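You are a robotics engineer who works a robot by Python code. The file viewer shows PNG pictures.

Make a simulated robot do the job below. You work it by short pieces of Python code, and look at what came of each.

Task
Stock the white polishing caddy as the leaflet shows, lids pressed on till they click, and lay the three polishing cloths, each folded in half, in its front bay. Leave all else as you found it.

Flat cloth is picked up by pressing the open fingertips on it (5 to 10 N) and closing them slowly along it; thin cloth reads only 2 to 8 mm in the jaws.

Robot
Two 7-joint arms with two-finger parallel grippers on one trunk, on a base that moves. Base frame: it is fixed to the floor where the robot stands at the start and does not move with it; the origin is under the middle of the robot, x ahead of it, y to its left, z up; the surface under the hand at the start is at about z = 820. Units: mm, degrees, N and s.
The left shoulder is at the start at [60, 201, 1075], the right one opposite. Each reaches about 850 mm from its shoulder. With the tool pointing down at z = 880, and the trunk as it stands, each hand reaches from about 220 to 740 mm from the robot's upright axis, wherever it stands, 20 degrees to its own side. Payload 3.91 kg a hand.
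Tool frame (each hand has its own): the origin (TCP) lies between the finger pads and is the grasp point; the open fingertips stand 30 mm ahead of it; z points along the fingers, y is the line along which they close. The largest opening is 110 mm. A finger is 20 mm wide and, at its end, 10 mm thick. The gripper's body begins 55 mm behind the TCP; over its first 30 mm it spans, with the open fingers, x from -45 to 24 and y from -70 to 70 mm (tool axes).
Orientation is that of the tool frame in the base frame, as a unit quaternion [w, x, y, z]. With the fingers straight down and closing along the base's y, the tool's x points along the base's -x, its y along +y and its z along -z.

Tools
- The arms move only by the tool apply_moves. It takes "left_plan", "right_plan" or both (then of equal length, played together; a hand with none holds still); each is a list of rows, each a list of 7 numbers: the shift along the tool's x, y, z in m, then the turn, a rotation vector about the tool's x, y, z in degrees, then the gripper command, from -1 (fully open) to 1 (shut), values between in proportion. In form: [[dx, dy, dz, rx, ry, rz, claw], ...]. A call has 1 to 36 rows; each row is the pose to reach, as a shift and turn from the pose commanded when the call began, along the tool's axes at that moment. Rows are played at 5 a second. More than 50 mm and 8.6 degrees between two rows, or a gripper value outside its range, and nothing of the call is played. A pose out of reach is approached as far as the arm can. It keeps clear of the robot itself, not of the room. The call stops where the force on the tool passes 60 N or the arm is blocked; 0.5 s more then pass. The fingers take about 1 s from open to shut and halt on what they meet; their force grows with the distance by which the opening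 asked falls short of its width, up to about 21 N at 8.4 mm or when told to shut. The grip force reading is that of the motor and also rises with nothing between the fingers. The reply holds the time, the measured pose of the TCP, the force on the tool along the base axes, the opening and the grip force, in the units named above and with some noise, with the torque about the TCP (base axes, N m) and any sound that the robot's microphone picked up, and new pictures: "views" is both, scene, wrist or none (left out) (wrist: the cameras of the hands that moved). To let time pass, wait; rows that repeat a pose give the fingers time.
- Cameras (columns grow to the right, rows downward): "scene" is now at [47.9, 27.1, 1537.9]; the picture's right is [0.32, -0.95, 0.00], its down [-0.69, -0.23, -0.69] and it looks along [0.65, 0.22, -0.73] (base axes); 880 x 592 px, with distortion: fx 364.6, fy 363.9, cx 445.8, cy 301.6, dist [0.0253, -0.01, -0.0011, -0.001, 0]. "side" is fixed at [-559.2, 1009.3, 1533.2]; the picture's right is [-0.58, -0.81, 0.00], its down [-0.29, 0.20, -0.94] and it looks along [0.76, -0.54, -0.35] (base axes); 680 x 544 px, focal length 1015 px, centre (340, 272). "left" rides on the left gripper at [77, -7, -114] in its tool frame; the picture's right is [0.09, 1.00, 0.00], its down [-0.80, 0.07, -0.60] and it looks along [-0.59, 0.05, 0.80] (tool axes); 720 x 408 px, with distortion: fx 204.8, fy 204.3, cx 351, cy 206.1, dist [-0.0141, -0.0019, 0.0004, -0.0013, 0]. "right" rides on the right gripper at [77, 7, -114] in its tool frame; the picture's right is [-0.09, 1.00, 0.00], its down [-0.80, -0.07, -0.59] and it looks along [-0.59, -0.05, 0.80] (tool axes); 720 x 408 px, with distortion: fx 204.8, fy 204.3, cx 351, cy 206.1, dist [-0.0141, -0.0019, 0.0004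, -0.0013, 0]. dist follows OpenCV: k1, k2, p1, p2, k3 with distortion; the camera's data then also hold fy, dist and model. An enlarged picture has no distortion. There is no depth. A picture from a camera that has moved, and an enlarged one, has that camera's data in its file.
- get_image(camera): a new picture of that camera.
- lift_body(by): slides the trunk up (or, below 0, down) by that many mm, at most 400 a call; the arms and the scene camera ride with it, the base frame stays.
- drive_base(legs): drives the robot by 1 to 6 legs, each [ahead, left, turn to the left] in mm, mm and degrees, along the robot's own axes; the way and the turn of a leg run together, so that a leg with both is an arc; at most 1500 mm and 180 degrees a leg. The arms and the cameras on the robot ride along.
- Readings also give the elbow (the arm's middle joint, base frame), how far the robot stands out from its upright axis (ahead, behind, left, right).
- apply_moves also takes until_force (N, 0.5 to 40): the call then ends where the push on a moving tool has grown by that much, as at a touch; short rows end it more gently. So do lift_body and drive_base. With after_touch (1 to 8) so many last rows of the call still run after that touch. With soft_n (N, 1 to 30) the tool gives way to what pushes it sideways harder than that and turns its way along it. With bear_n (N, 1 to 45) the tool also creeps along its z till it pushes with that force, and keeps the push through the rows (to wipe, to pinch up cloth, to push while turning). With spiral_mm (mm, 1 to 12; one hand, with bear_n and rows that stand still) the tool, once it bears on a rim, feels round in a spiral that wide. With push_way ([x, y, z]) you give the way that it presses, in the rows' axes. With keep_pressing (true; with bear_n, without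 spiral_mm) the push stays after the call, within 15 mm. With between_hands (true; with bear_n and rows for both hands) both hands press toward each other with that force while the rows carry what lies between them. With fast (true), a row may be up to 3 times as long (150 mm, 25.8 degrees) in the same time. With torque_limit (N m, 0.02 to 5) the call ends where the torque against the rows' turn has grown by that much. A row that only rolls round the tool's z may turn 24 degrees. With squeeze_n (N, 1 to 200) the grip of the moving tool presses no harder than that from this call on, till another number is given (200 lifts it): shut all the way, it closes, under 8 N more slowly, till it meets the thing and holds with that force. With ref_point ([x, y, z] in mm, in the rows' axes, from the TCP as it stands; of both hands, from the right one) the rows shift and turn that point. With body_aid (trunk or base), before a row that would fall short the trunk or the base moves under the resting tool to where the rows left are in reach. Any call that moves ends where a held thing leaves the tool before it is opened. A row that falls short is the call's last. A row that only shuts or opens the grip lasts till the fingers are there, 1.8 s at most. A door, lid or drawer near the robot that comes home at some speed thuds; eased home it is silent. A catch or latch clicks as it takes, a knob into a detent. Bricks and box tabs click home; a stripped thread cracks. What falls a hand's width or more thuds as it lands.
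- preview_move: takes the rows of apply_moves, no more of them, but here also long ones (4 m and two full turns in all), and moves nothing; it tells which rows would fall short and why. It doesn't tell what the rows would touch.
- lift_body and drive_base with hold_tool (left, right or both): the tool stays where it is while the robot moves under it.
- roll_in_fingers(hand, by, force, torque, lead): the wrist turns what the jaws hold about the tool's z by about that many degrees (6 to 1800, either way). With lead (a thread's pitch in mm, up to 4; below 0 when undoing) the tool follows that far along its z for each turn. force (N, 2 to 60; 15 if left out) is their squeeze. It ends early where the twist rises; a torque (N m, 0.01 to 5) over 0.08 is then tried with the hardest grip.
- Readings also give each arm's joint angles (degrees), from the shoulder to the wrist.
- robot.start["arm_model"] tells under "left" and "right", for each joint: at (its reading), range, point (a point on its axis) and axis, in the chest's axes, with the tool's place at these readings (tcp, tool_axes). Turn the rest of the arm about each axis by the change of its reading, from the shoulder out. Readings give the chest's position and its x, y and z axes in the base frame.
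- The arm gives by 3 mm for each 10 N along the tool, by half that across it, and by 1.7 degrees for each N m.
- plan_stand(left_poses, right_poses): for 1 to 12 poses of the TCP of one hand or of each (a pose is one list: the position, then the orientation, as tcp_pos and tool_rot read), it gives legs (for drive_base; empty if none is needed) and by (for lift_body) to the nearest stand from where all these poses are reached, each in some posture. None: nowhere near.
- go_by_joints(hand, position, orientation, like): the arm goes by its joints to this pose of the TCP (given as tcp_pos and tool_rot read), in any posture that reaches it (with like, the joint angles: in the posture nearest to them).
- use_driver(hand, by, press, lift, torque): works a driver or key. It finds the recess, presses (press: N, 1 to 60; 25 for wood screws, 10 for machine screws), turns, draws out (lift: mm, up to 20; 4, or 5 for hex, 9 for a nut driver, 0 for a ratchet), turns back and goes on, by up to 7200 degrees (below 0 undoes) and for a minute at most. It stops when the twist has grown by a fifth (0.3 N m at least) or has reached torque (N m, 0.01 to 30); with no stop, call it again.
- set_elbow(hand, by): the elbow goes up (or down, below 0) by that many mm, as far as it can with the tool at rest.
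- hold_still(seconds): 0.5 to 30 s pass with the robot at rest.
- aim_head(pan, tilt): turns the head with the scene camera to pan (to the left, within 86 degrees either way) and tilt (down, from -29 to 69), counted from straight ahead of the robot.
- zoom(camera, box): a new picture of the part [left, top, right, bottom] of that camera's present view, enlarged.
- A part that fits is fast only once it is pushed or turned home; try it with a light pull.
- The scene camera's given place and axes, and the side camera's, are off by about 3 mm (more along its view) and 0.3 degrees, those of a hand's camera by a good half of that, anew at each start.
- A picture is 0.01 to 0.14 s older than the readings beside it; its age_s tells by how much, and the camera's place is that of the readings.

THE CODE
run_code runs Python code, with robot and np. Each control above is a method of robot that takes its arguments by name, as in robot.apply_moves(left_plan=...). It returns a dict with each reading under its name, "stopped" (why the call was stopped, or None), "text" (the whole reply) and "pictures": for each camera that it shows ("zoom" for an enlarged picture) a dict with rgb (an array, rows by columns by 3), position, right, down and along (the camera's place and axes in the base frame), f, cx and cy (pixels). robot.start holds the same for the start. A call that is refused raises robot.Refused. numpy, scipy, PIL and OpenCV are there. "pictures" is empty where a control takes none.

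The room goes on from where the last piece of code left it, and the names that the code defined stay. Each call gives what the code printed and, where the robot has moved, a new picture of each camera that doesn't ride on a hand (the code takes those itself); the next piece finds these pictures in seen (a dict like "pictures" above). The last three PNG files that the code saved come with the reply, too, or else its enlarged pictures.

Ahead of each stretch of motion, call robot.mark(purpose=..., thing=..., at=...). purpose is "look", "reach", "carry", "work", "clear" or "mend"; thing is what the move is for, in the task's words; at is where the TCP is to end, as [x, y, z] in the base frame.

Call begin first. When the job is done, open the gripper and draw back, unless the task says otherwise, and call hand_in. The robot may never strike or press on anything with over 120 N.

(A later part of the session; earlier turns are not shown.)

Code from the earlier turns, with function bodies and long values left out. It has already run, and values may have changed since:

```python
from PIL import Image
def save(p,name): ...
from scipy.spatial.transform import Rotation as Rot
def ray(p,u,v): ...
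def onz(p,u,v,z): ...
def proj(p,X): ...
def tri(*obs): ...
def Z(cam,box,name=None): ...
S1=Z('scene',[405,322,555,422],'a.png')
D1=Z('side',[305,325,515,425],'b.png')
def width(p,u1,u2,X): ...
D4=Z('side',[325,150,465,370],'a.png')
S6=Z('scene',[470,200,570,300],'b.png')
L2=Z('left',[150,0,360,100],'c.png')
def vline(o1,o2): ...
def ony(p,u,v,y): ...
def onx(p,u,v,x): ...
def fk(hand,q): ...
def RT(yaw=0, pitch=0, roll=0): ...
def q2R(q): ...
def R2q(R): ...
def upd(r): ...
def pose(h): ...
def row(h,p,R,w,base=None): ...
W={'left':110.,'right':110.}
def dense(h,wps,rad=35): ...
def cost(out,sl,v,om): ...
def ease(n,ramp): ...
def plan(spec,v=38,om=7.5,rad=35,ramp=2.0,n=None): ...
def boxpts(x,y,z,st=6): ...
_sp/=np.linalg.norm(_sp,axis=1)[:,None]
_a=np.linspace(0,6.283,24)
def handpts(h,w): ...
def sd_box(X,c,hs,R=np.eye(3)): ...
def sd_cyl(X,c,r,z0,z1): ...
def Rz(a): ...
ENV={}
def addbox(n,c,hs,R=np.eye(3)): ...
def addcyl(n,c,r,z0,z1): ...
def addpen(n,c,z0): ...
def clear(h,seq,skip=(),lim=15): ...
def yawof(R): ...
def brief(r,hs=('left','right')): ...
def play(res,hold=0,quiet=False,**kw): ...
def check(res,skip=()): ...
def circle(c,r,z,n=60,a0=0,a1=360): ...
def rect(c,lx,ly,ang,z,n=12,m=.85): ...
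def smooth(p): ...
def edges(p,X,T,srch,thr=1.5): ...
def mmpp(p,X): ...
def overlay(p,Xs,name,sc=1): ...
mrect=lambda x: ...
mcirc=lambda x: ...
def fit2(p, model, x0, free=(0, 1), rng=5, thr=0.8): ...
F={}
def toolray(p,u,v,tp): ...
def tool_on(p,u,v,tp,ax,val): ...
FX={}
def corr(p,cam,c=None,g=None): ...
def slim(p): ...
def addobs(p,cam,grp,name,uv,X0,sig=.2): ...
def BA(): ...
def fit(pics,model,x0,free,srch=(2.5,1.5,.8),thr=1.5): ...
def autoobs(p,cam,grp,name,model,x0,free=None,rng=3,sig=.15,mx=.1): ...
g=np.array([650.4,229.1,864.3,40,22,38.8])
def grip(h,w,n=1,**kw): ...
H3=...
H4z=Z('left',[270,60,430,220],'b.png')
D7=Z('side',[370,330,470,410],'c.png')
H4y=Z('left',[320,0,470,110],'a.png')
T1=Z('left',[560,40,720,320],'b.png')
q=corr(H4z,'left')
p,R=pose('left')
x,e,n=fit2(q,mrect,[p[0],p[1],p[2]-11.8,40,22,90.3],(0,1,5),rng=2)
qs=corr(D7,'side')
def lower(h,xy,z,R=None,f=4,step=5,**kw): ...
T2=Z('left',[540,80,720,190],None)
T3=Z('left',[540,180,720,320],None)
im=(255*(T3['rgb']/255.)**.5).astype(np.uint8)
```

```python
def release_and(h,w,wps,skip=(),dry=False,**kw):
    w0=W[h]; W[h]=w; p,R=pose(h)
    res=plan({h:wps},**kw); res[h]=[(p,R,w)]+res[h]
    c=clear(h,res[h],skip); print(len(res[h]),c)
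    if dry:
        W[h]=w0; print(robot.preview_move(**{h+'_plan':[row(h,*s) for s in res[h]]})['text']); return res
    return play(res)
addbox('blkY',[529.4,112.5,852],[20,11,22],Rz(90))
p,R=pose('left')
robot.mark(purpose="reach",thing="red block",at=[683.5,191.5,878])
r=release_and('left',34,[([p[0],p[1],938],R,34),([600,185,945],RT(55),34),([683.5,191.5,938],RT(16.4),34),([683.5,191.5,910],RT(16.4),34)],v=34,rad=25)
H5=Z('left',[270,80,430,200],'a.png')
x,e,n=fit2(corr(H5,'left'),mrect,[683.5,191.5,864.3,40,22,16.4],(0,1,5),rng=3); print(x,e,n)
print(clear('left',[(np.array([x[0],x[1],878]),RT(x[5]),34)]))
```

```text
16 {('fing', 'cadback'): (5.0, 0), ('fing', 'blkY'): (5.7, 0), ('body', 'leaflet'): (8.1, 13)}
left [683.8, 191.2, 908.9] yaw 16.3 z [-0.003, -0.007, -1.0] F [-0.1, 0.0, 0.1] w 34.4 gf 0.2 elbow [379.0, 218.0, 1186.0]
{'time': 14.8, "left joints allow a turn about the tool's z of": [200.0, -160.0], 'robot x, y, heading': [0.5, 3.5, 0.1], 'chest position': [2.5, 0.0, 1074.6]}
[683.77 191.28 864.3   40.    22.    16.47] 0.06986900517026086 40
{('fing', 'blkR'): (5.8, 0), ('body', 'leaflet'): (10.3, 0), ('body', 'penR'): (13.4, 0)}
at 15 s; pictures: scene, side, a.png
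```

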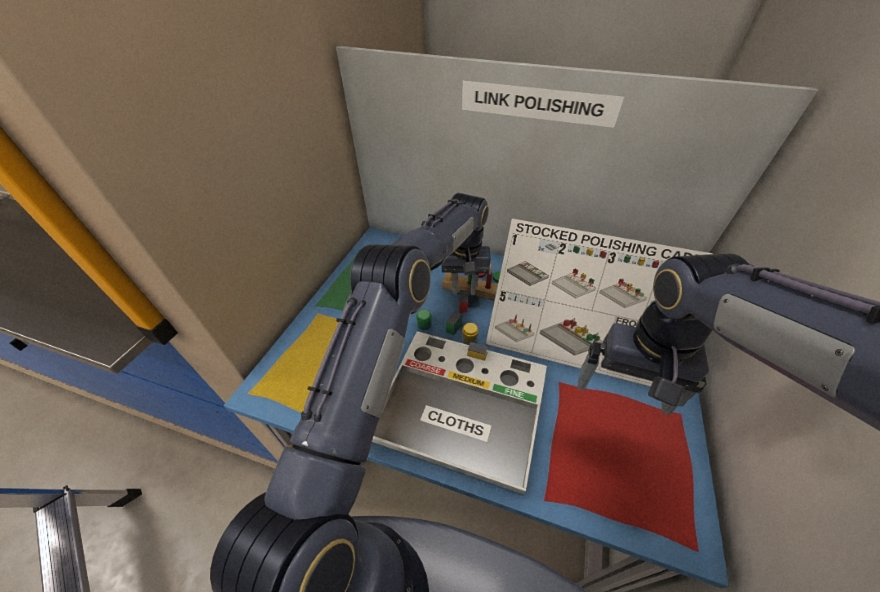

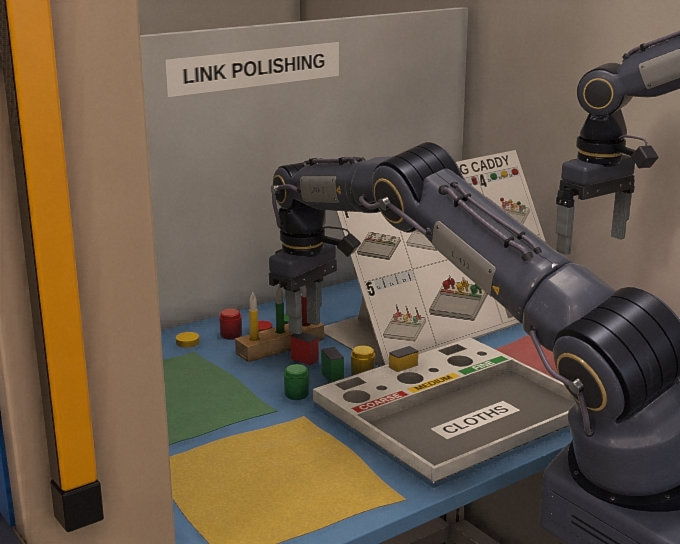

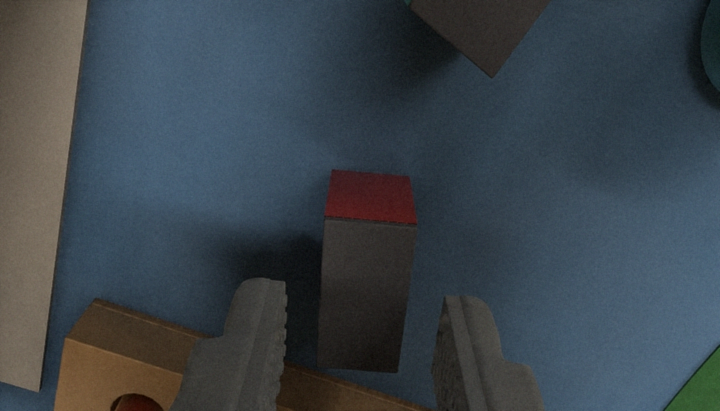

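```python
def go(h,wps,skip=(),minc=3,wchk=None,**kw):
    pk={k:kw.pop(k) for k in ('v','om','rad','ramp','n') if k in kw}
    res=plan({h:wps},**pk); c=clear(h,[(a,b,wchk if wchk else w) for a,b,w in res[h]],skip); print(len(res[h]),'rows',c)
    if c and min(v[0] for v in c.values())<minc: raise RuntimeError('too close')
    return play(res,**kw)
g=x.copy()
go('left',[([g[0],g[1],876],RT(g[5]),34)],v=16)
r=grip('left',0)
H6=Z('left',[270,100,430,220],'a.png')
x,e,n=fit2(corr(H6,'left'),mrect,g,(0,1,5),rng=2); p,R=pose('left'); off=R.T@(x[:3]-p); print(x,e,off)
assert 20<r['left_width']<23
del ENV['blkR']
tgt=np.array([528.7,212.0])
robot.mark(purpose="carry",thing="red block",at=[528.7,212,886])
go('left',[([p[0]-3,p[1]+5,948],R,0),([tgt[0],tgt[1],945],RT(90.25),0),([tgt[0],tgt[1],912],RT(90.25),0)],v=32,rad=30,wchk=22)
H7=Z('left',[290,100,430,200],'b.png')
D8=Z('side',[310,340,410,420],'c.png')
```

```text
5 rows {('fing', 'blkR'): (5.7, 2), ('body', 'leaflet'): (8.7, 0), ('body', 'penR'): (11.6, 4)}
left [684.2, 191.7, 875.8] yaw 16.4 z [-0.001, 0.006, -1.0] F [0.0, -0.1, 0.0] w 34.4 gf 0.1 elbow [384.0, 217.0, 1172.0]
{'time': 16.2, "left joints allow a turn about the tool's z of": [200.0, -160.0], 'robot x, y, heading': [0.5, 3.5, 0.1], 'chest position': [2.6, 0.1, 1074.6]}
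left [684.2, 192.0, 875.9] yaw 16.4 z [-0.001, 0.006, -1.0] F [0.0, -0.1, 0.2] w 21.4 gf 20.4 elbow [384.0, 217.0, 1171.0]
{'time': 17.2, "left joints allow a turn about the tool's z of": [200.0, -160.0], 'robot x, y, heading': [0.5, 3.5, 0.1], 'chest position': [2.6, 0.0, 1074.6]}
[683.7  191.81 864.3   40.    22.    16.19] 0.05548786708339207 [ 0.54 -0.11 11.6 ]
16 rows {('body', 'leaflet'): (10.7, 1)}
left [528.3, 211.7, 911.6] yaw 90.4 z [0.001, -0.004, -1.0] F [0.2, 0.0, -0.6] w 21.4 gf 20.3 elbow [290.0, 215.0, 1322.0]
{'time': 20.8, "left joints allow a turn about the tool's z of": [300.0, -120.0], 'robot x, y, heading': [0.5, 3.5, 0.1], 'chest position': [2.2, 0.1, 1074.6]}
at 21 s; pictures: scene, side, a.png, b.png, c.png
```

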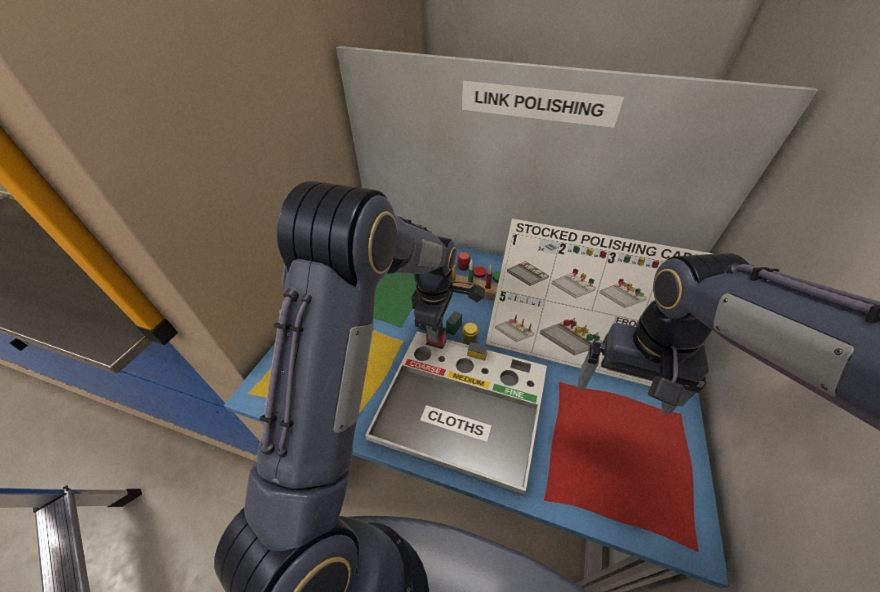

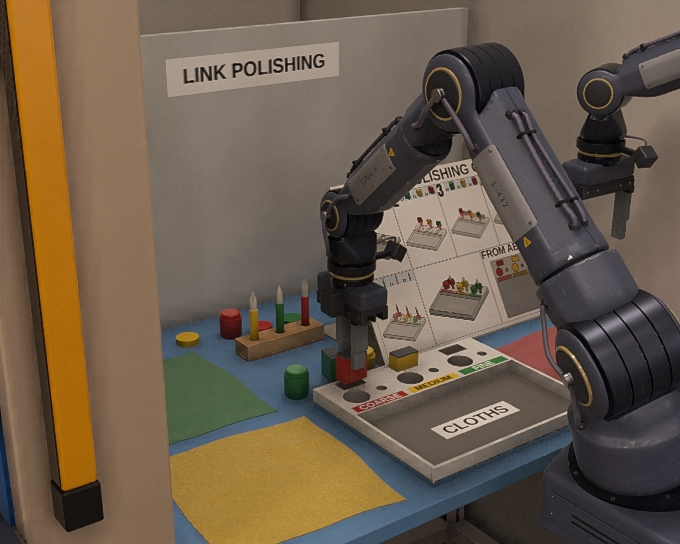

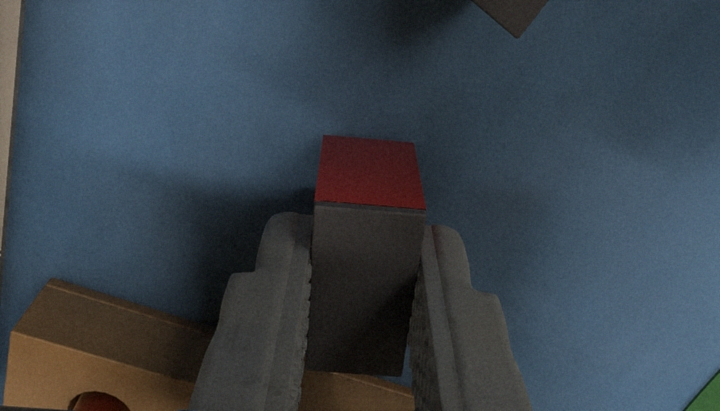

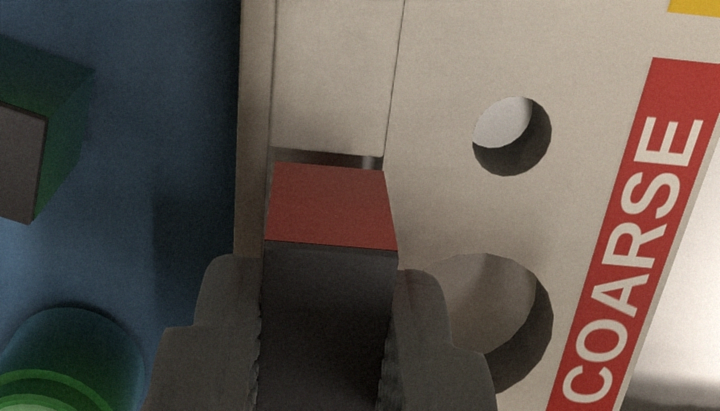

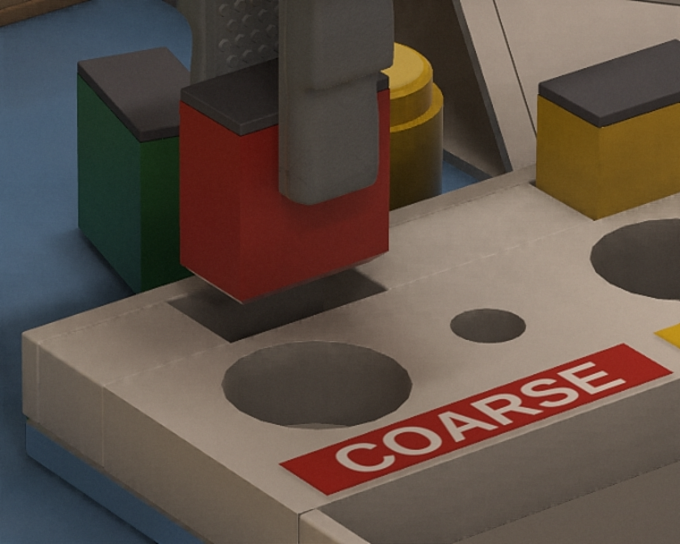

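```python
q=corr(H7,'left'); p,R=pose('left')
print(autoobs(H7,'left','H7','hpR',*F['hpR'],rng=2))
pc=[onz(q,270,147,849.7),onz(q,384,156,849.7)]; bc=[onz(q,274,161,p[2]-54.4),onz(q,384,171,p[2]-54.4)]
print(pc,bc,np.mean(pc,0)+[0,21,0]-(np.mean(bc,0)+[0,20,0]))
qs=corr(D8,'side')
print('side: block low corners',[onz(qs,u,v,p[2]-54.4) for u,v in((181,263),(241,304),(389,252))],'pocket',[onz(qs,u,v,849.7) for u,v in((166,301),(230,342),(388,290))])
T4=Z('left',[560,0,720,110],None)
im=(255*(T4['rgb']/255.)**.45).astype(np.uint8); Image.fromarray(im).save('a.png')
```

```text
('hpR', [491.2, 183.3], 0.03, 60, True)
[array([541.08, 190.26, 849.7 ]), array([516.99, 189.8 , 849.7 ])] [array([539.84, 190.66, 857.2 ]), array([517.32, 190.51, 857.2 ])] [ 0.46  0.45 -7.5 ]
side: block low corners [array([541.25, 229.18, 857.2 ]), array([517.86, 230.05, 857.2 ]), array([519.06, 189.43, 857.2 ])] pocket [array([540.46, 233.76, 849.7 ]), array([516.73, 233.78, 849.7 ]), array([516.46, 191.6 , 849.7 ])]
at 21 s; pictures: a.png
```

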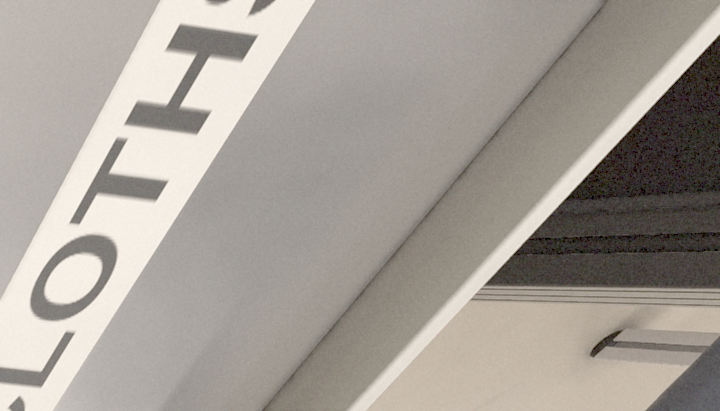

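```python
for a,b in (((640,194),(620,253)),((640,180),(620,236)),((660,137),(640,198)),((620,228),(620,286))):
    print(vline((T2,*a),(T4,*b))[0])
r=lower('left',[528.6,212.3],884.5,RT(90.25))
Z('side',[310,340,410,420],'c.png');
```

```text
[-107.8    65.52  650.9 ]
[-94.39  59.32 653.74]
[-104.47   41.29  640.01]
[-105.85   80.77  657.51]
STOPPED: stopped in row 6 (left hand): the force on the tool changed by as much as was asked; the commanded pose now lies on the row's line, as far along as the tool got
left [528.3, 212.3, 886.0] yaw 90.3 z [0.001, -0.004, -1.0] F [0.1, 0.0, -0.3] w 21.4 gf 21.0 elbow [302.0, 214.0, 1310.0]
{'time': 22.8, "left joints allow a turn about the tool's z of": [300.0, -120.0], 'robot x, y, heading': [0.5, 3.5, 0.1], 'chest position': [2.2, 0.1, 1074.6], 'stopped in row 6 (left hand)': "the force on the tool changed by as much as was asked; the commanded pose now lies on the row's line, as far along as the tool got"}
at 23 s; pictures: scene, side, c.png
```

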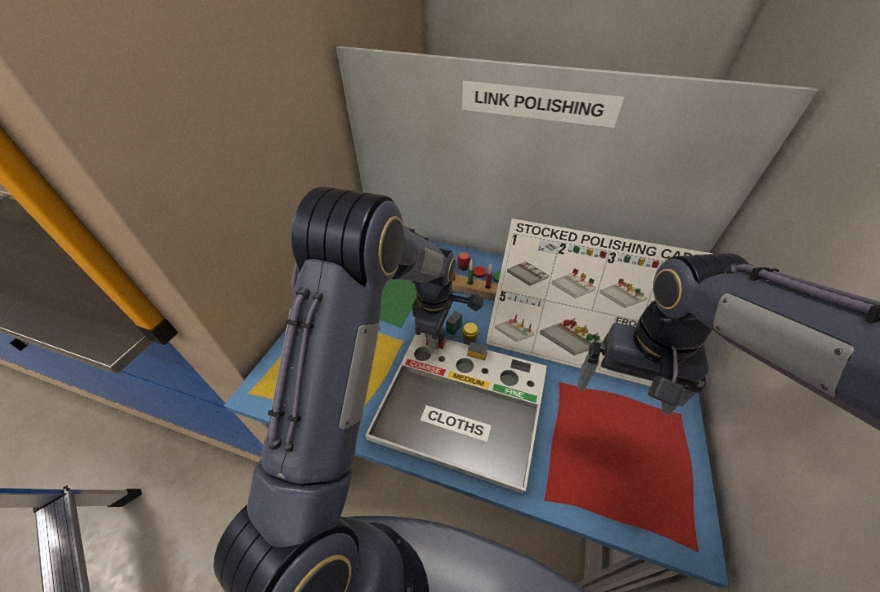

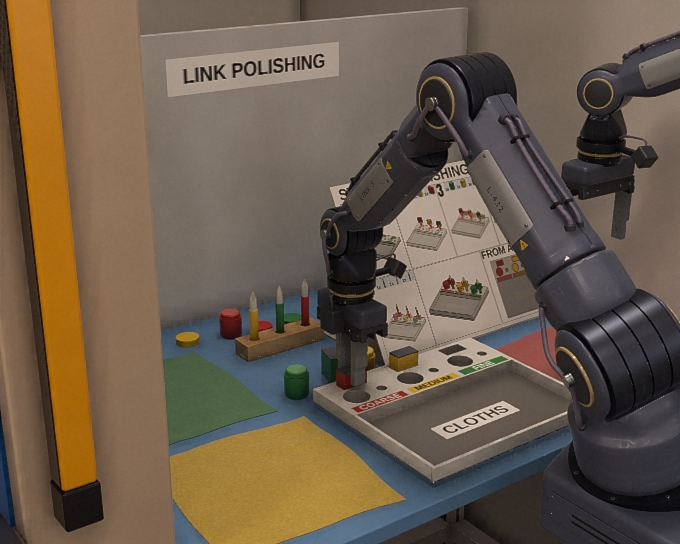

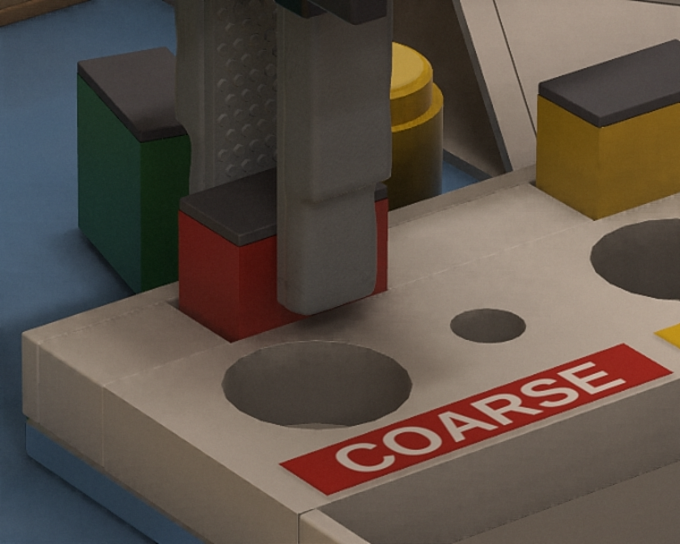

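```python
def release_and(h,w,wps,skip=(),dry=False,minc=3,**kw):
    w0=W[h]; W[h]=w; p,R=pose(h)
    res=plan({h:wps},**kw); res[h]=[(p,R,w)]+res[h]
    c=clear(h,res[h],skip); print(len(res[h]),c)
    if dry or (c and min(v[0] for v in c.values())<minc):
        W[h]=w0
        if dry: print(robot.preview_move(**{h+'_plan':[row(h,*s) for s in res[h]]})['text']); return res
        raise RuntimeError('too close')
    return play(res)
addbox('blkR',[528.7,212.4,852],[20,11,22],Rz(90))
p,R=pose('left')
robot.mark(purpose="reach",thing="green block",at=[605.1,191.7,876])
r=release_and('left',34,[([p[0],p[1],932],R,40),([605.1,191.7,930],RT(76),54),([605.1,191.7,908],RT(76),54)],v=28,rad=20)
H8=Z('left',[270,80,430,200],'a.png')
x,e,n=fit2(corr(H8,'left'),mrect,[605.1,191.7,864.3,40,22,-14],(0,1,5),rng=3); print(x,e,n)
print(clear('left',[(np.array([x[0],x[1],876]),RT(x[5]+90),54)]))
```

```text
8 {('fing', 'cadback'): (4.9, 0), ('fing', 'blkR'): (5.6, 0), ('fing', 'blkG'): (14.3, 7)}
left [605.4, 191.4, 907.5] yaw 75.9 z [-0.001, 0.007, -1.0] F [0.2, 0.1, 0.1] w 52.3 gf 0.0 elbow [334.0, 204.0, 1272.0]
{'time': 25.3, "left joints allow a turn about the tool's z of": [280.0, -120.0], 'robot x, y, heading': [0.5, 3.5, 0.1], 'chest position': [2.3, 0.0, 1074.6]}
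[605.31 190.88 864.3   40.    22.   -13.86] 0.03309063802596054 46
{('fing', 'blkG'): (6.5, 0)}
at 25 s; pictures: scene, side, a.png
```

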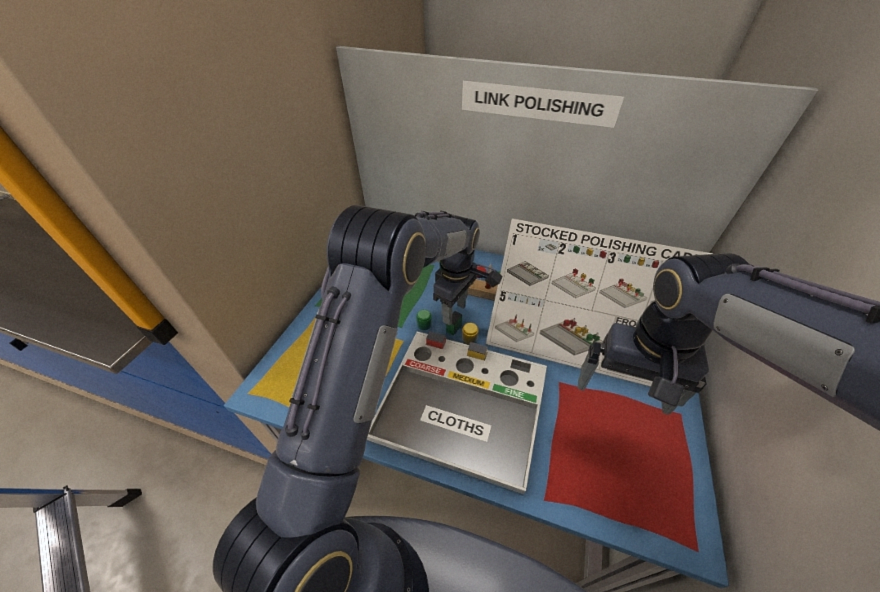

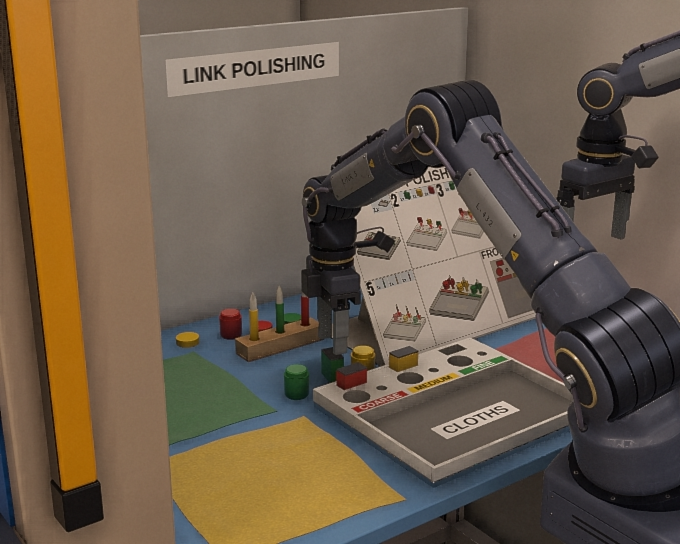

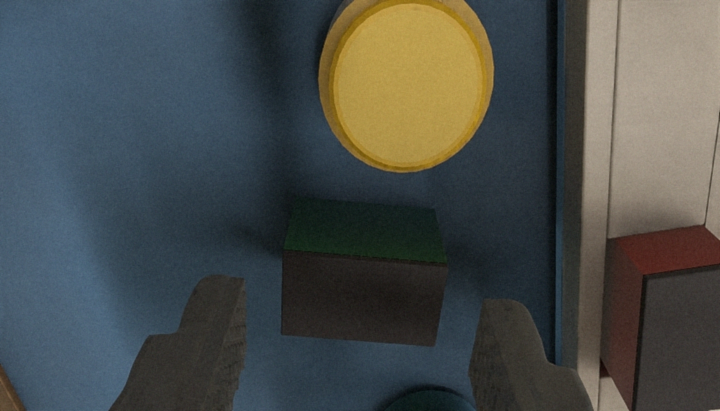

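```python
print(autoobs(H8,'left','H8','jY',mcirc,[587.5,146.2,864.2,14.5],rng=2))
g=x.copy()
go('left',[([g[0],g[1],876],RT(g[5]+90),54)],v=16)
r=grip('left',0)
H9=Z('left',[270,100,430,220],'a.png')
x,e,n=fit2(corr(H9,'left'),mrect,g,(0,1,5),rng=2); p,R=pose('left'); off=R.T@(x[:3]-p); print(x,e,off)
assert 38<r['left_width']<41
del ENV['blkG']
tgt=np.array([529.9,12.5])
wps=[([p[0],p[1],955],R,0),([545,120,955],RT(42),0),([tgt[0],tgt[1],948],RT(0.25),0),([tgt[0],tgt[1],912],RT(0.25),0)]
res=plan({'left':wps},v=32,rad=30); t=robot.preview_move(left_plan=[row('left',*s) for s in res['left']])['text']; print(t)
assert 'every row' in t
robot.mark(purpose="carry",thing="green block",at=[529.9,12.5,886])
go('left',wps,v=32,rad=30,wchk=40)
H10=Z('left',[280,80,430,200],'b.png')
D9=Z('side',[405,310,505,390],'c.png')
```

```text
('jY', [588.5, 145.6], 0.12, 43, False)
4 rows {('fing', 'blkG'): (6.5, 2)}
left [605.2, 190.7, 875.9] yaw 76.0 z [0.001, -0.002, -1.0] F [0.0, 0.1, 0.0] w 52.3 gf 0.0 elbow [345.0, 204.0, 1257.0]
{'time': 26.5, "left joints allow a turn about the tool's z of": [280.0, -120.0], 'robot x, y, heading': [0.5, 3.5, 0.1], 'chest position': [2.4, 0.0, 1074.6]}
left [605.0, 190.5, 876.3] yaw 75.9 z [-0.002, -0.001, -1.0] F [-0.1, 0.0, 0.3] w 39.4 gf 21.2 elbow [345.0, 204.0, 1257.0]
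{'time': 27.6, "left joints allow a turn about the tool's z of": [280.0, -120.0], 'robot x, y, heading': [0.5, 3.5, 0.1], 'chest position': [2.4, 0.0, 1074.6]}
[605.16 191.25 864.3   40.    22.   -14.4 ] 0.08091553920384661 [-0.78  0.01 12.  ]
every row is in reach
16 rows {}
left [530.6, 12.1, 912.2] yaw 0.6 z [-0.002, -0.002, -1.0] F [0.0, 0.0, -0.1] w 39.4 gf 20.7 elbow [314.0, 156.0, 1293.0]
{'time': 31.4, "left joints allow a turn about the tool's z of": [230.0, -180.0], 'robot x, y, heading': [0.5, 3.5, 0.1], 'chest position': [2.2, -0.4, 1074.6]}
at 31 s; pictures: scene, side, a.png, b.png, c.png
```

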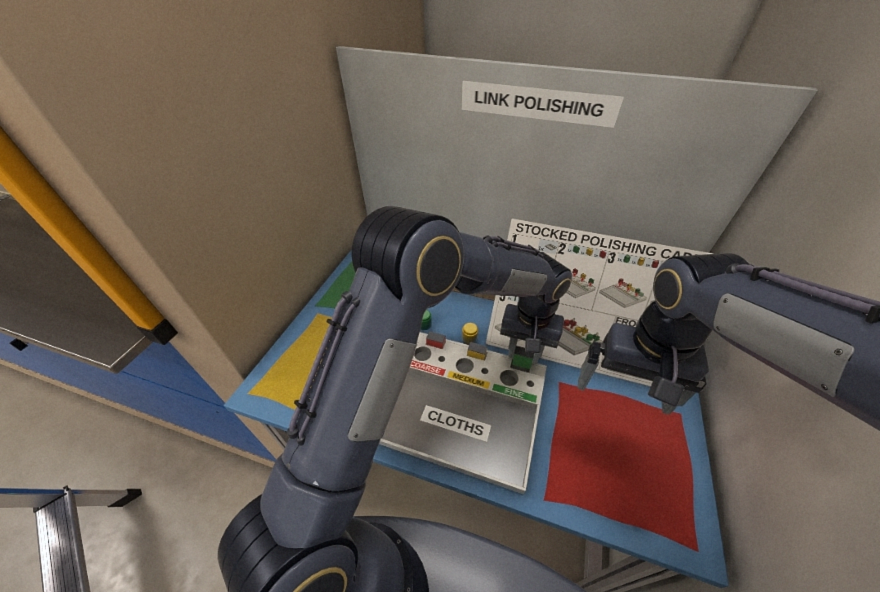

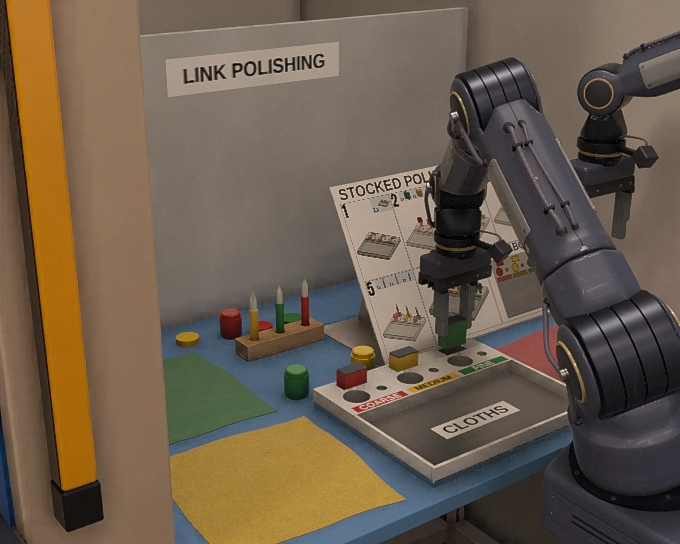

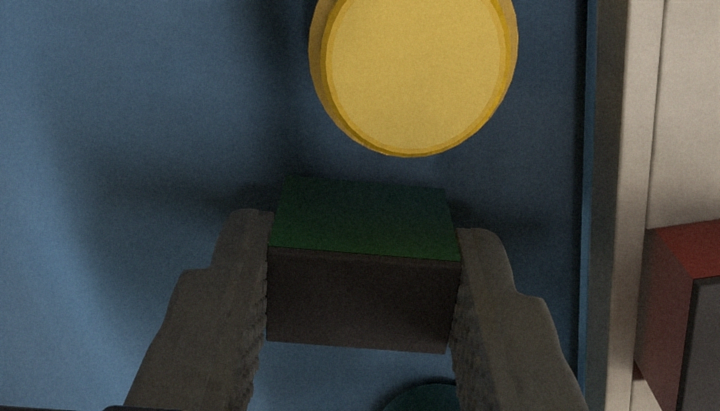

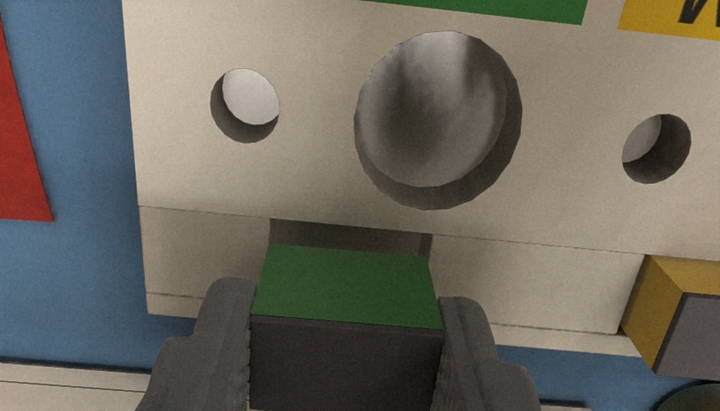

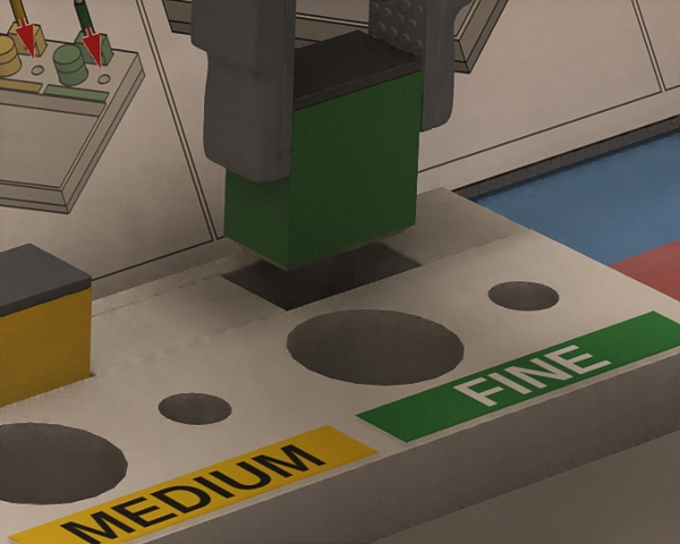

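```python
p,R=pose('left')
print([autoobs(H10,'left','H10',k,*F[k],rng=2) for k in ('hpG','hjG','hpY')])
BA()
for k in F: F[k][1][:3]=FX[k]; print(k,FX[k])
q=corr(H10,'left'); zc=FX['hbG'][2]
pc=[onz(q,270,218,zc),onz(q,432,233,zc)]; bc=[onz(q,269,244,p[2]-54),onz(q,428,258,p[2]-54)]
print(pc,bc,np.mean(pc,0)+[12,0,0]-(np.mean(bc,0)+[11,0,0]))
print('top',onz(q,250,314,p[2]-14),onz(q,443,330,p[2]-14))
qs=corr(D9,'side')
print('side: block low corners',[onz(qs,u,v,p[2]-54) for u,v in((224,235),(287,270),(416,223))],'pocket',[onz(qs,u,v,zc) for u,v in((219,274),(285,311),(421,266))])
```

```text
[('hpG', [492.1, -15.7], 0.04, 60, True), ('hjG', [491.9, 30.3], 0.08, 60, True), ('hpY', [491.7, 84.3], 0.02, 60, True)]
rms 0.51 {'scene': array([ 0.98,  0.81,  0.41, -0.07,  0.09,  0.02]), 'side': array([ 0.14, -0.49,  3.38, -0.06,  0.03,  0.14]), 'left': array([ 0.91,  0.6 ,  0.75,  0.02, -0.02, -0.19]), 'right': array([-0.74,  0.31,  0.4 , -0.04, -0.02, -0.  ])} {'H1': array([ 0.21, -0.26, -0.11, -0.03, -0.03, -0.  ]), 'R0': array([ 0.05, -0.13,  0.01, -0.01, -0.01, -0.  ]), 'L0': array([-0.19,  0.09,  0.01, -0.02,  0.02,  0.02]), 'H10': array([-0.26, -0.17, -0.05, -0.01,  0.02,  0.  ]), 'H4': array([ 0.05,  0.25,  0.11,  0.02, -0.  , -0.  ]), 'H7': array([ 0.1 ,  0.33,  0.07,  0.02, -0.01, -0.01])}
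hjR [491.06 230.13 849.29]
hpR [491.29 184.15 849.27]
hbR [529.42 212.32 849.08]
hjY [491.51 130.13 849.24]
hpY [491.76  84.1  849.19]
hbY [529.97 112.37 849.02]
hjG [491.97  30.1  849.17]
hpG [492.23 -15.94 849.11]
hbG [530.41  12.26 848.94]
[array([518.66,  -8.74, 848.94]), array([518.34,  33.74, 848.94])] [array([522.01,  -8.02, 858.2 ]), array([521.6 ,  32.38, 858.2 ])] [-2.3   0.32 -9.26]
top [521.39  -8.19 898.2 ] [520.99  31.72 898.2 ]
side: block low corners [array([542.74,  31.63, 858.2 ]), array([519.68,  32.46, 858.2 ]), array([521.58,  -9.06, 858.2 ])] pocket [array([542.07,  33.35, 848.94]), array([517.94,  34.15, 848.94]), array([517.82,  -7.73, 848.94])]
at 31 s; pictures: none, as the robot has not moved
```

```python
def lower(h,xy,z,R=None,f=4,step=5,first=2.5,**kw):
    p,R0_=pose(h); R=R0_ if R is None else R
    z1=p[2]-first; n=max(2,int(np.ceil((z1-z)/step)))
    seq=[(np.array([xy[0],xy[1],zz]),R,W[h]) for zz in np.linspace(z1,z,n+1)]
    return play({h:seq},until_force=f,**kw)
r=lower('left',[528.7,12.4],884.5,RT(0.3))
Z('side',[405,310,505,390],'c.png');
```

```text
STOPPED: stopped in row 7 (left hand): the force on the tool changed by as much as was asked; the commanded pose now lies on the row's line, as far along as the tool got
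left [529.1, 12.8, 886.3] yaw 0.1 z [0.006, 0.002, -1.0] F [0.1, 0.2, -0.1] w 39.4 gf 20.7 elbow [321.0, 152.0, 1283.0]
{'time': 33.6, "left joints allow a turn about the tool's z of": [230.0, -180.0], 'robot x, y, heading': [0.5, 3.5, 0.1], 'chest position': [2.2, -0.4, 1074.6], 'stopped in row 7 (left hand)': "the force on the tool changed by as much as was asked; the commanded pose now lies on the row's line, as far along as the tool got"}
at 34 s; pictures: scene, side, c.png
```

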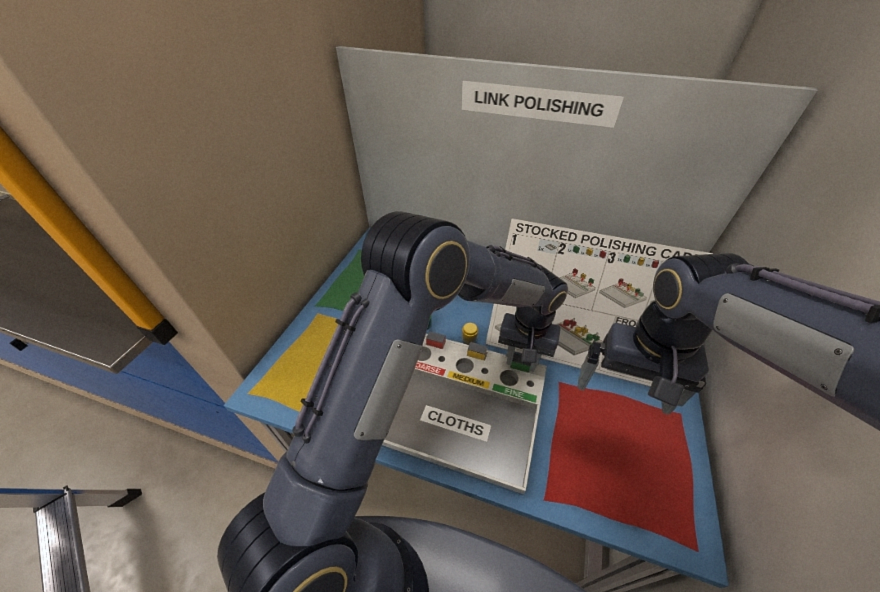

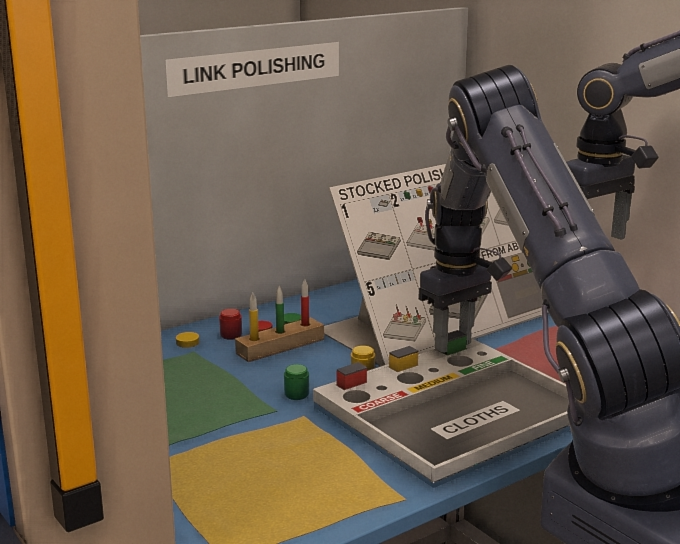

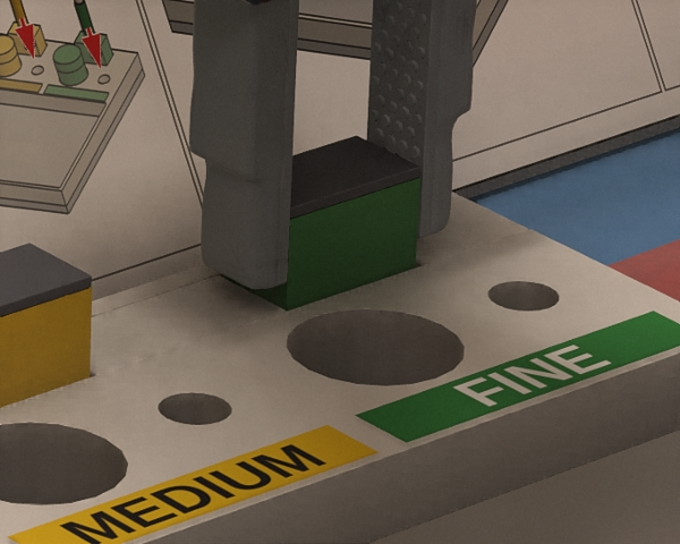

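```python
addbox('blkG',[530.2,12.4,852],[20,11,22],Rz(90))
addbox('table',[595,117,799.5],[342,478,20])
addbox('cadback',[499,113,834.5],[49,155,15])
for k in ('jG','jarY_top','jarR_top','lidY','lidR','holeY','holeG','holeR','penYtip','penRtip'): print(k,FX[k])
addcyl('jarY',FX['jarY_top'],19,820,864); addcyl('jarG',FX['jG'],19,820,864); addcyl('jarR',FX['jarR_top'],19,820,864)
addcyl('lidY',FX['lidY'],19.7,820,832); addcyl('lidR',FX['lidR'],19.7,820,832); addcyl('lidG',[825,125],19.7,820,832)
for c in 'YGR': addpen('pen'+c,FX['hole'+c],823)
addbox('rack',[753,193,833.5],[20,75,13.5])
print('leaf',tri((corr(S6,'scene'),395,108),(corr(D4,'side'),179,93)),tri((corr(S1,'scene'),477,128),(corr(D1,'side'),265,238)))
def scan(nm,p,w,skip,yaws=range(-180,180,15),up=(0,20,40,60),pitch=0):
    s=''
    for y in yaws:
        c=clear('left',[(np.array(p)+[0,0,dz],RT(y,pitch),w) for dz in up],skip+('table',),lim=25)
        k=min(c,key=lambda k:c[k][0]) if c else None
        s+=' %d:%s'%(y,'%.0f(%s/%s)'%(c[k][0],k[0],k[1]) if k else 'ok')
    print(nm,s)
scan('jarY',[587.7,146,873],50,('jarY',))
scan('jarR',[841,237,873],50,('jarR',))
scan('lidY',[858,311,852],52,('lidY',))
scan('lidR',[826.5,184,852],52,('lidR','jarR'))
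scan('lidG',[825,125,852],52,('lidG','jarR','lidR'))
scan('penR',[753,143,905],26,('penR','penG','penY'))
```

```text
jG [593.16 266.32 863.47]
jarY_top [587.78 146.08 864.07]
jarR_top [841.25 237.15 862.4 ]
lidY [857.78 311.21 830.49]
lidR [826.65 184.32 831.07]
holeY [752.99 243.07 846.3 ]
holeG [753.83 192.72 845.92]
holeR [753.37 143.11 846.2 ]
penYtip [753.36 243.08 928.13]
penRtip [753.99 142.85 928.  ]
leaf (array([ 733.49,  105.32, 1084.22]), [0.5, 0.5]) (array([581.06, 102.95, 827.98]), [0.7, 0.7])
jarY  -180:2(fing/leaflet) -165:-1(fing/leaflet) -150:-5(body/leaflet) -135:-4(body/leaflet) -120:-4(body/leaflet) -105:-3(body/leaflet) -90:-5(body/leaflet) -75:3(fing/cadback) -60:4(fing/cadback) -45:8(fing/cadback) -30:8(fing/leaflet) -15:1(fing/leaflet) 0:2(fing/leaflet) 15:-5(body/leaflet) 30:-6(body/leaflet) 45:-4(body/leaflet) 60:-4(body/leaflet) 75:-4(body/leaflet) 90:5(fing/cadback) 105:3(fing/cadback) 120:4(cam/leafback) 135:-5(cam/leaflet) 150:-6(cam/leaflet) 165:-2(cam/leaflet)
jarR  -180:-20(cam/board) -165:-18(cam/board) -150:-8(cam/board) -135:7(cam/board) -120:12(body/penY) -105:14(body/penY) -90:15(body/penY) -75:11(body/penY) -60:8(body/board) -45:9(body/board) -30:11(fing/lidR) -15:11(fing/lidR) 0:11(fing/lidR) 15:11(fing/lidR) 30:14(fing/lidR) 45:9(body/board) 60:8(body/board) 75:12(body/board) 90:15(body/penY) 105:13(body/penY) 120:10(body/penY) 135:-3(cam/board) 150:-15(cam/board) 165:-20(cam/board)
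lidY  -180:-20(cam/board) -165:-20(cam/board) -150:-20(cam/board) -135:-10(cam/board) -120:-1(body/board) -105:-2(body/board) -90:2(body/board) -75:-5(body/board) -60:-9(body/board) -45:-8(body/board) -30:-1(body/board) -15:11(body/board) 0:13(fing/jarR) 15:11(body/board) 30:-1(body/board) 45:-8(body/board) 60:-9(body/board) 75:-5(body/board) 90:2(body/board) 105:-2(body/board) 120:-4(cam/board) 135:-20(cam/board) 150:-20(cam/board) 165:-20(cam/board)
lidR  -180:-8(cam/board) -165:-4(cam/board) -150:6(fing/lidG) -135:-1(body/penG) -120:-0(body/penG) -105:-3(body/penG) -90:-3(body/penG) -75:-3(body/penG) -60:7(body/penR) -45:4(body/penR) -30:4(fing/lidG) -15:2(fing/lidG) 0:3(fing/lidG) 15:2(fing/lidG) 30:6(fing/lidG) 45:13(fing/lidG) 60:-2(body/penG) 75:-4(body/penG) 90:-4(body/penG) 105:-2(body/penG) 120:0(body/penG) 135:4(body/penR) 150:-1(cam/board) 165:-7(cam/board)
lidG  -180:-6(cam/board) -165:-2(cam/board) -150:1(body/penR) -135:-1(body/penR) -120:-6(body/penR) -105:-3(body/penR) -90:-5(body/penR) -75:5(body/penR) -60:12(fing/rack) -45:20(cam/penG) -30:22(cam/penR) -15:11(cam/leaflet) 0:-2(cam/leaflet) 15:-1(cam/leaflet) 30:-5(cam/leafback) 45:-5(cam/leafback) 60:-4(body/penR) 75:-2(body/penR) 90:-4(body/penR) 105:0(body/penR) 120:0(body/penR) 135:12(body/penR) 150:1(cam/board) 165:-6(cam/board)
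penR  -180:-6(body/leaflet) -165:-6(body/leaflet) -150:-5(body/leaflet) -135:-4(body/leaflet) -120:-4(wrist/leaflet) -105:-5(body/leaflet) -90:-6(body/leaflet) -75:-6(body/leaflet) -60:-6(body/leaflet) -45:-6(body/leaflet) -30:-6(body/leaflet) -15:-6(body/leaflet) 0:-5(body/leaflet) 15:-5(wrist/leaflet) 30:-6(cam/leaflet) 45:-6(cam/leaflet) 60:-6(cam/leaflet) 75:-6(cam/leaflet) 90:-6(cam/leaflet) 105:-6(body/leaflet) 120:-6(body/leaflet) 135:-6(body/leaflet) 150:-6(body/leaflet) 165:-6(body/leaflet)
at 34 s; pictures: none, as the robot has not moved
```

```python
G1=Z('side',[385,170,545,360])
G2=Z('scene',[440,220,600,380])
p,R=pose('left')
def wire(x,y,z,n=14):
    out=[]
    for a in (0,1):
        for b in (0,1):
            t=np.linspace(0,1,n)
            out+= [np.c_[x[0]+(x[1]-x[0])*t,np.full(n,y[a]),np.full(n,z[b])],np.c_[np.full(n,x[a]),y[0]+(y[1]-y[0])*t,np.full(n,z[b])],np.c_[np.full(n,x[a]),np.full(n,y[b]),z[0]+(z[1]-z[0])*t]]
    return np.concatenate(out)
ring=lambda r,z: np.c_[r*np.cos(_a),r*np.sin(_a),np.full(24,z)]
M=np.r_[wire((-16,16),(-61,61),(-72,-55)),wire((-45,24),(-57,57),(-105,-72)),ring(40,-115),ring(40,-135),ring(40,-170),[[77,-7,-114],[84,-7,-124]]]
overlay(corr(G1,'side'),[M@R.T+p],'a.png',2); overlay(corr(G2,'scene'),[M@R.T+p],'b.png',1)
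print('ladder',onz(seen['scene'],135,497,0),'base',[onz(L2,u,v,230) for u,v in((628,60),(560,200),(330,185),(115,5))],[onz(L2,u,v,0) for u,v in((628,60),(560,203))])
```

```text
ladder [  70.55 1283.77    0.  ] base [array([116.77, 258.74, 230.  ]), array([234.68, 187.33, 230.  ]), array([243.8 , -64.43, 230.  ]), array([ 122.1 , -243.63,  230.  ])] [array([ 83.4 , 240.74,   0.  ]), array([232.82, 152.15,   0.  ])]
at 34 s; pictures: a.png, b.png
```

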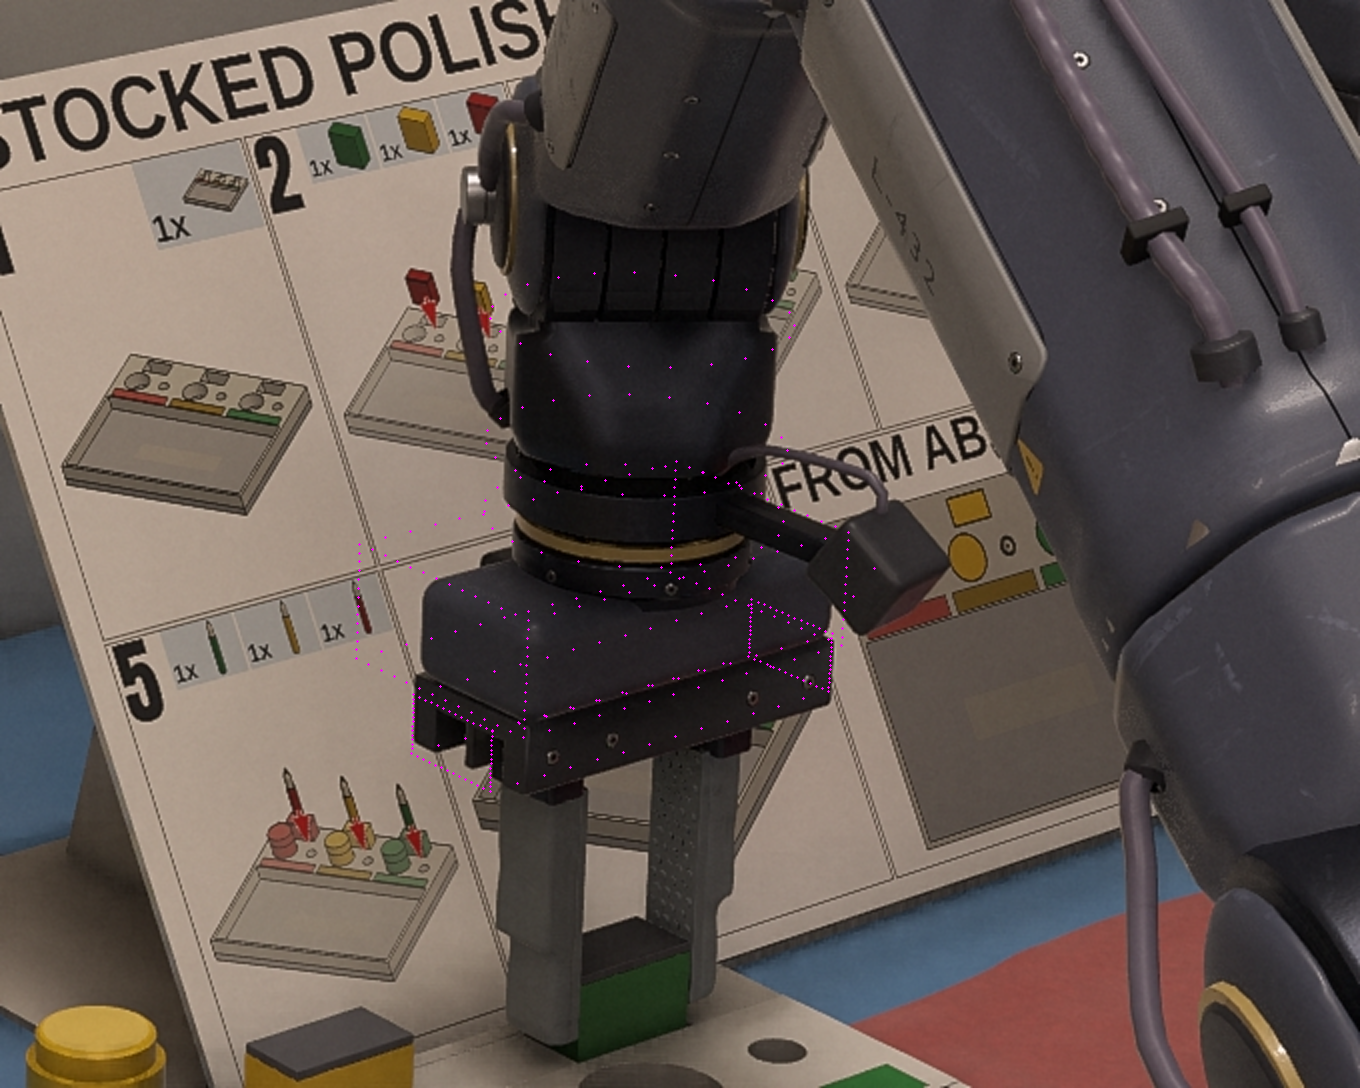

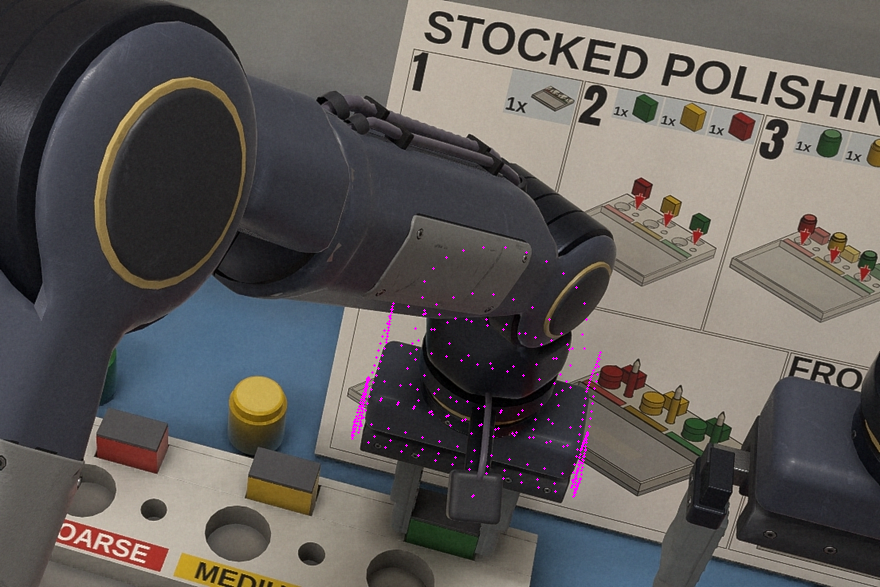

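```python
def handpts(h,w):
    s=-7 if h=='left' else 7
    f=np.r_[boxpts((-10,10),(w/2,w/2+10),(3,30),4),boxpts((-12,12),(w/2,w/2+15),(-55,3),5)]
    return {'fing':np.r_[f,f*[1,-1,1]],'body':np.r_[boxpts((-24,24),(-max(58,w/2+16),max(58,w/2+16)),(-105,-55)),boxpts((-45,-24),(-40,40),(-105,-62))],
     'wrist':np.concatenate([np.c_[r*np.cos(_a),r*np.sin(_a),np.full(24,z)] for z,r in [(-110,36),(-125,36),(-140,37),(-155,39),(-170,42),(-185,48),(-200,52),(-215,52),(-230,45),(-245,30)]]),
     'cam':np.r_[_sp*23+[86,s,-125],_sp[:40]*9+[55,s,-128]]}
Rl=Rz(1.0)@Rot.from_euler('y',30.8,degrees=True).as_matrix()
addbox('leaflet',np.array([657.3,104.1,956])+Rl@np.array([3,-210,0]),[3,210,150],Rl)
addbox('leaffoot',[665,-107,822],[85,210,2.5]); addbox('leafback',[735,-110,880],[25,160,60])
scan('jarY',[587.7,146,873],48,('jarY',),yaws=range(-60,31,10))
p,R=pose('left')
wps=[([p[0],p[1],935],R,52),([535,110,940],RT(-12),50),([587.8,146,934],RT(-25),50),([587.8,146,906],RT(-25),50)]
res=release_and('left',52,wps,v=32,rad=25,dry=True)
```

```text
jarY  -60:5(fing/cadback) -50:7(fing/cadback) -40:10(fing/cadback) -30:13(fing/leaflet) -20:9(fing/leaflet) -10:8(fing/leaflet) 0:7(fing/leaflet) 10:6(fing/leaflet) 20:8(fing/leaflet) 30:5(body/leaflet)
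10 {('fing', 'cadback'): (6.7, 0), ('fing', 'blkG'): (5.5, 0), ('fing', 'jarY'): (13.4, 9)}
every row is in reach
at 34 s; pictures: scene, side
```

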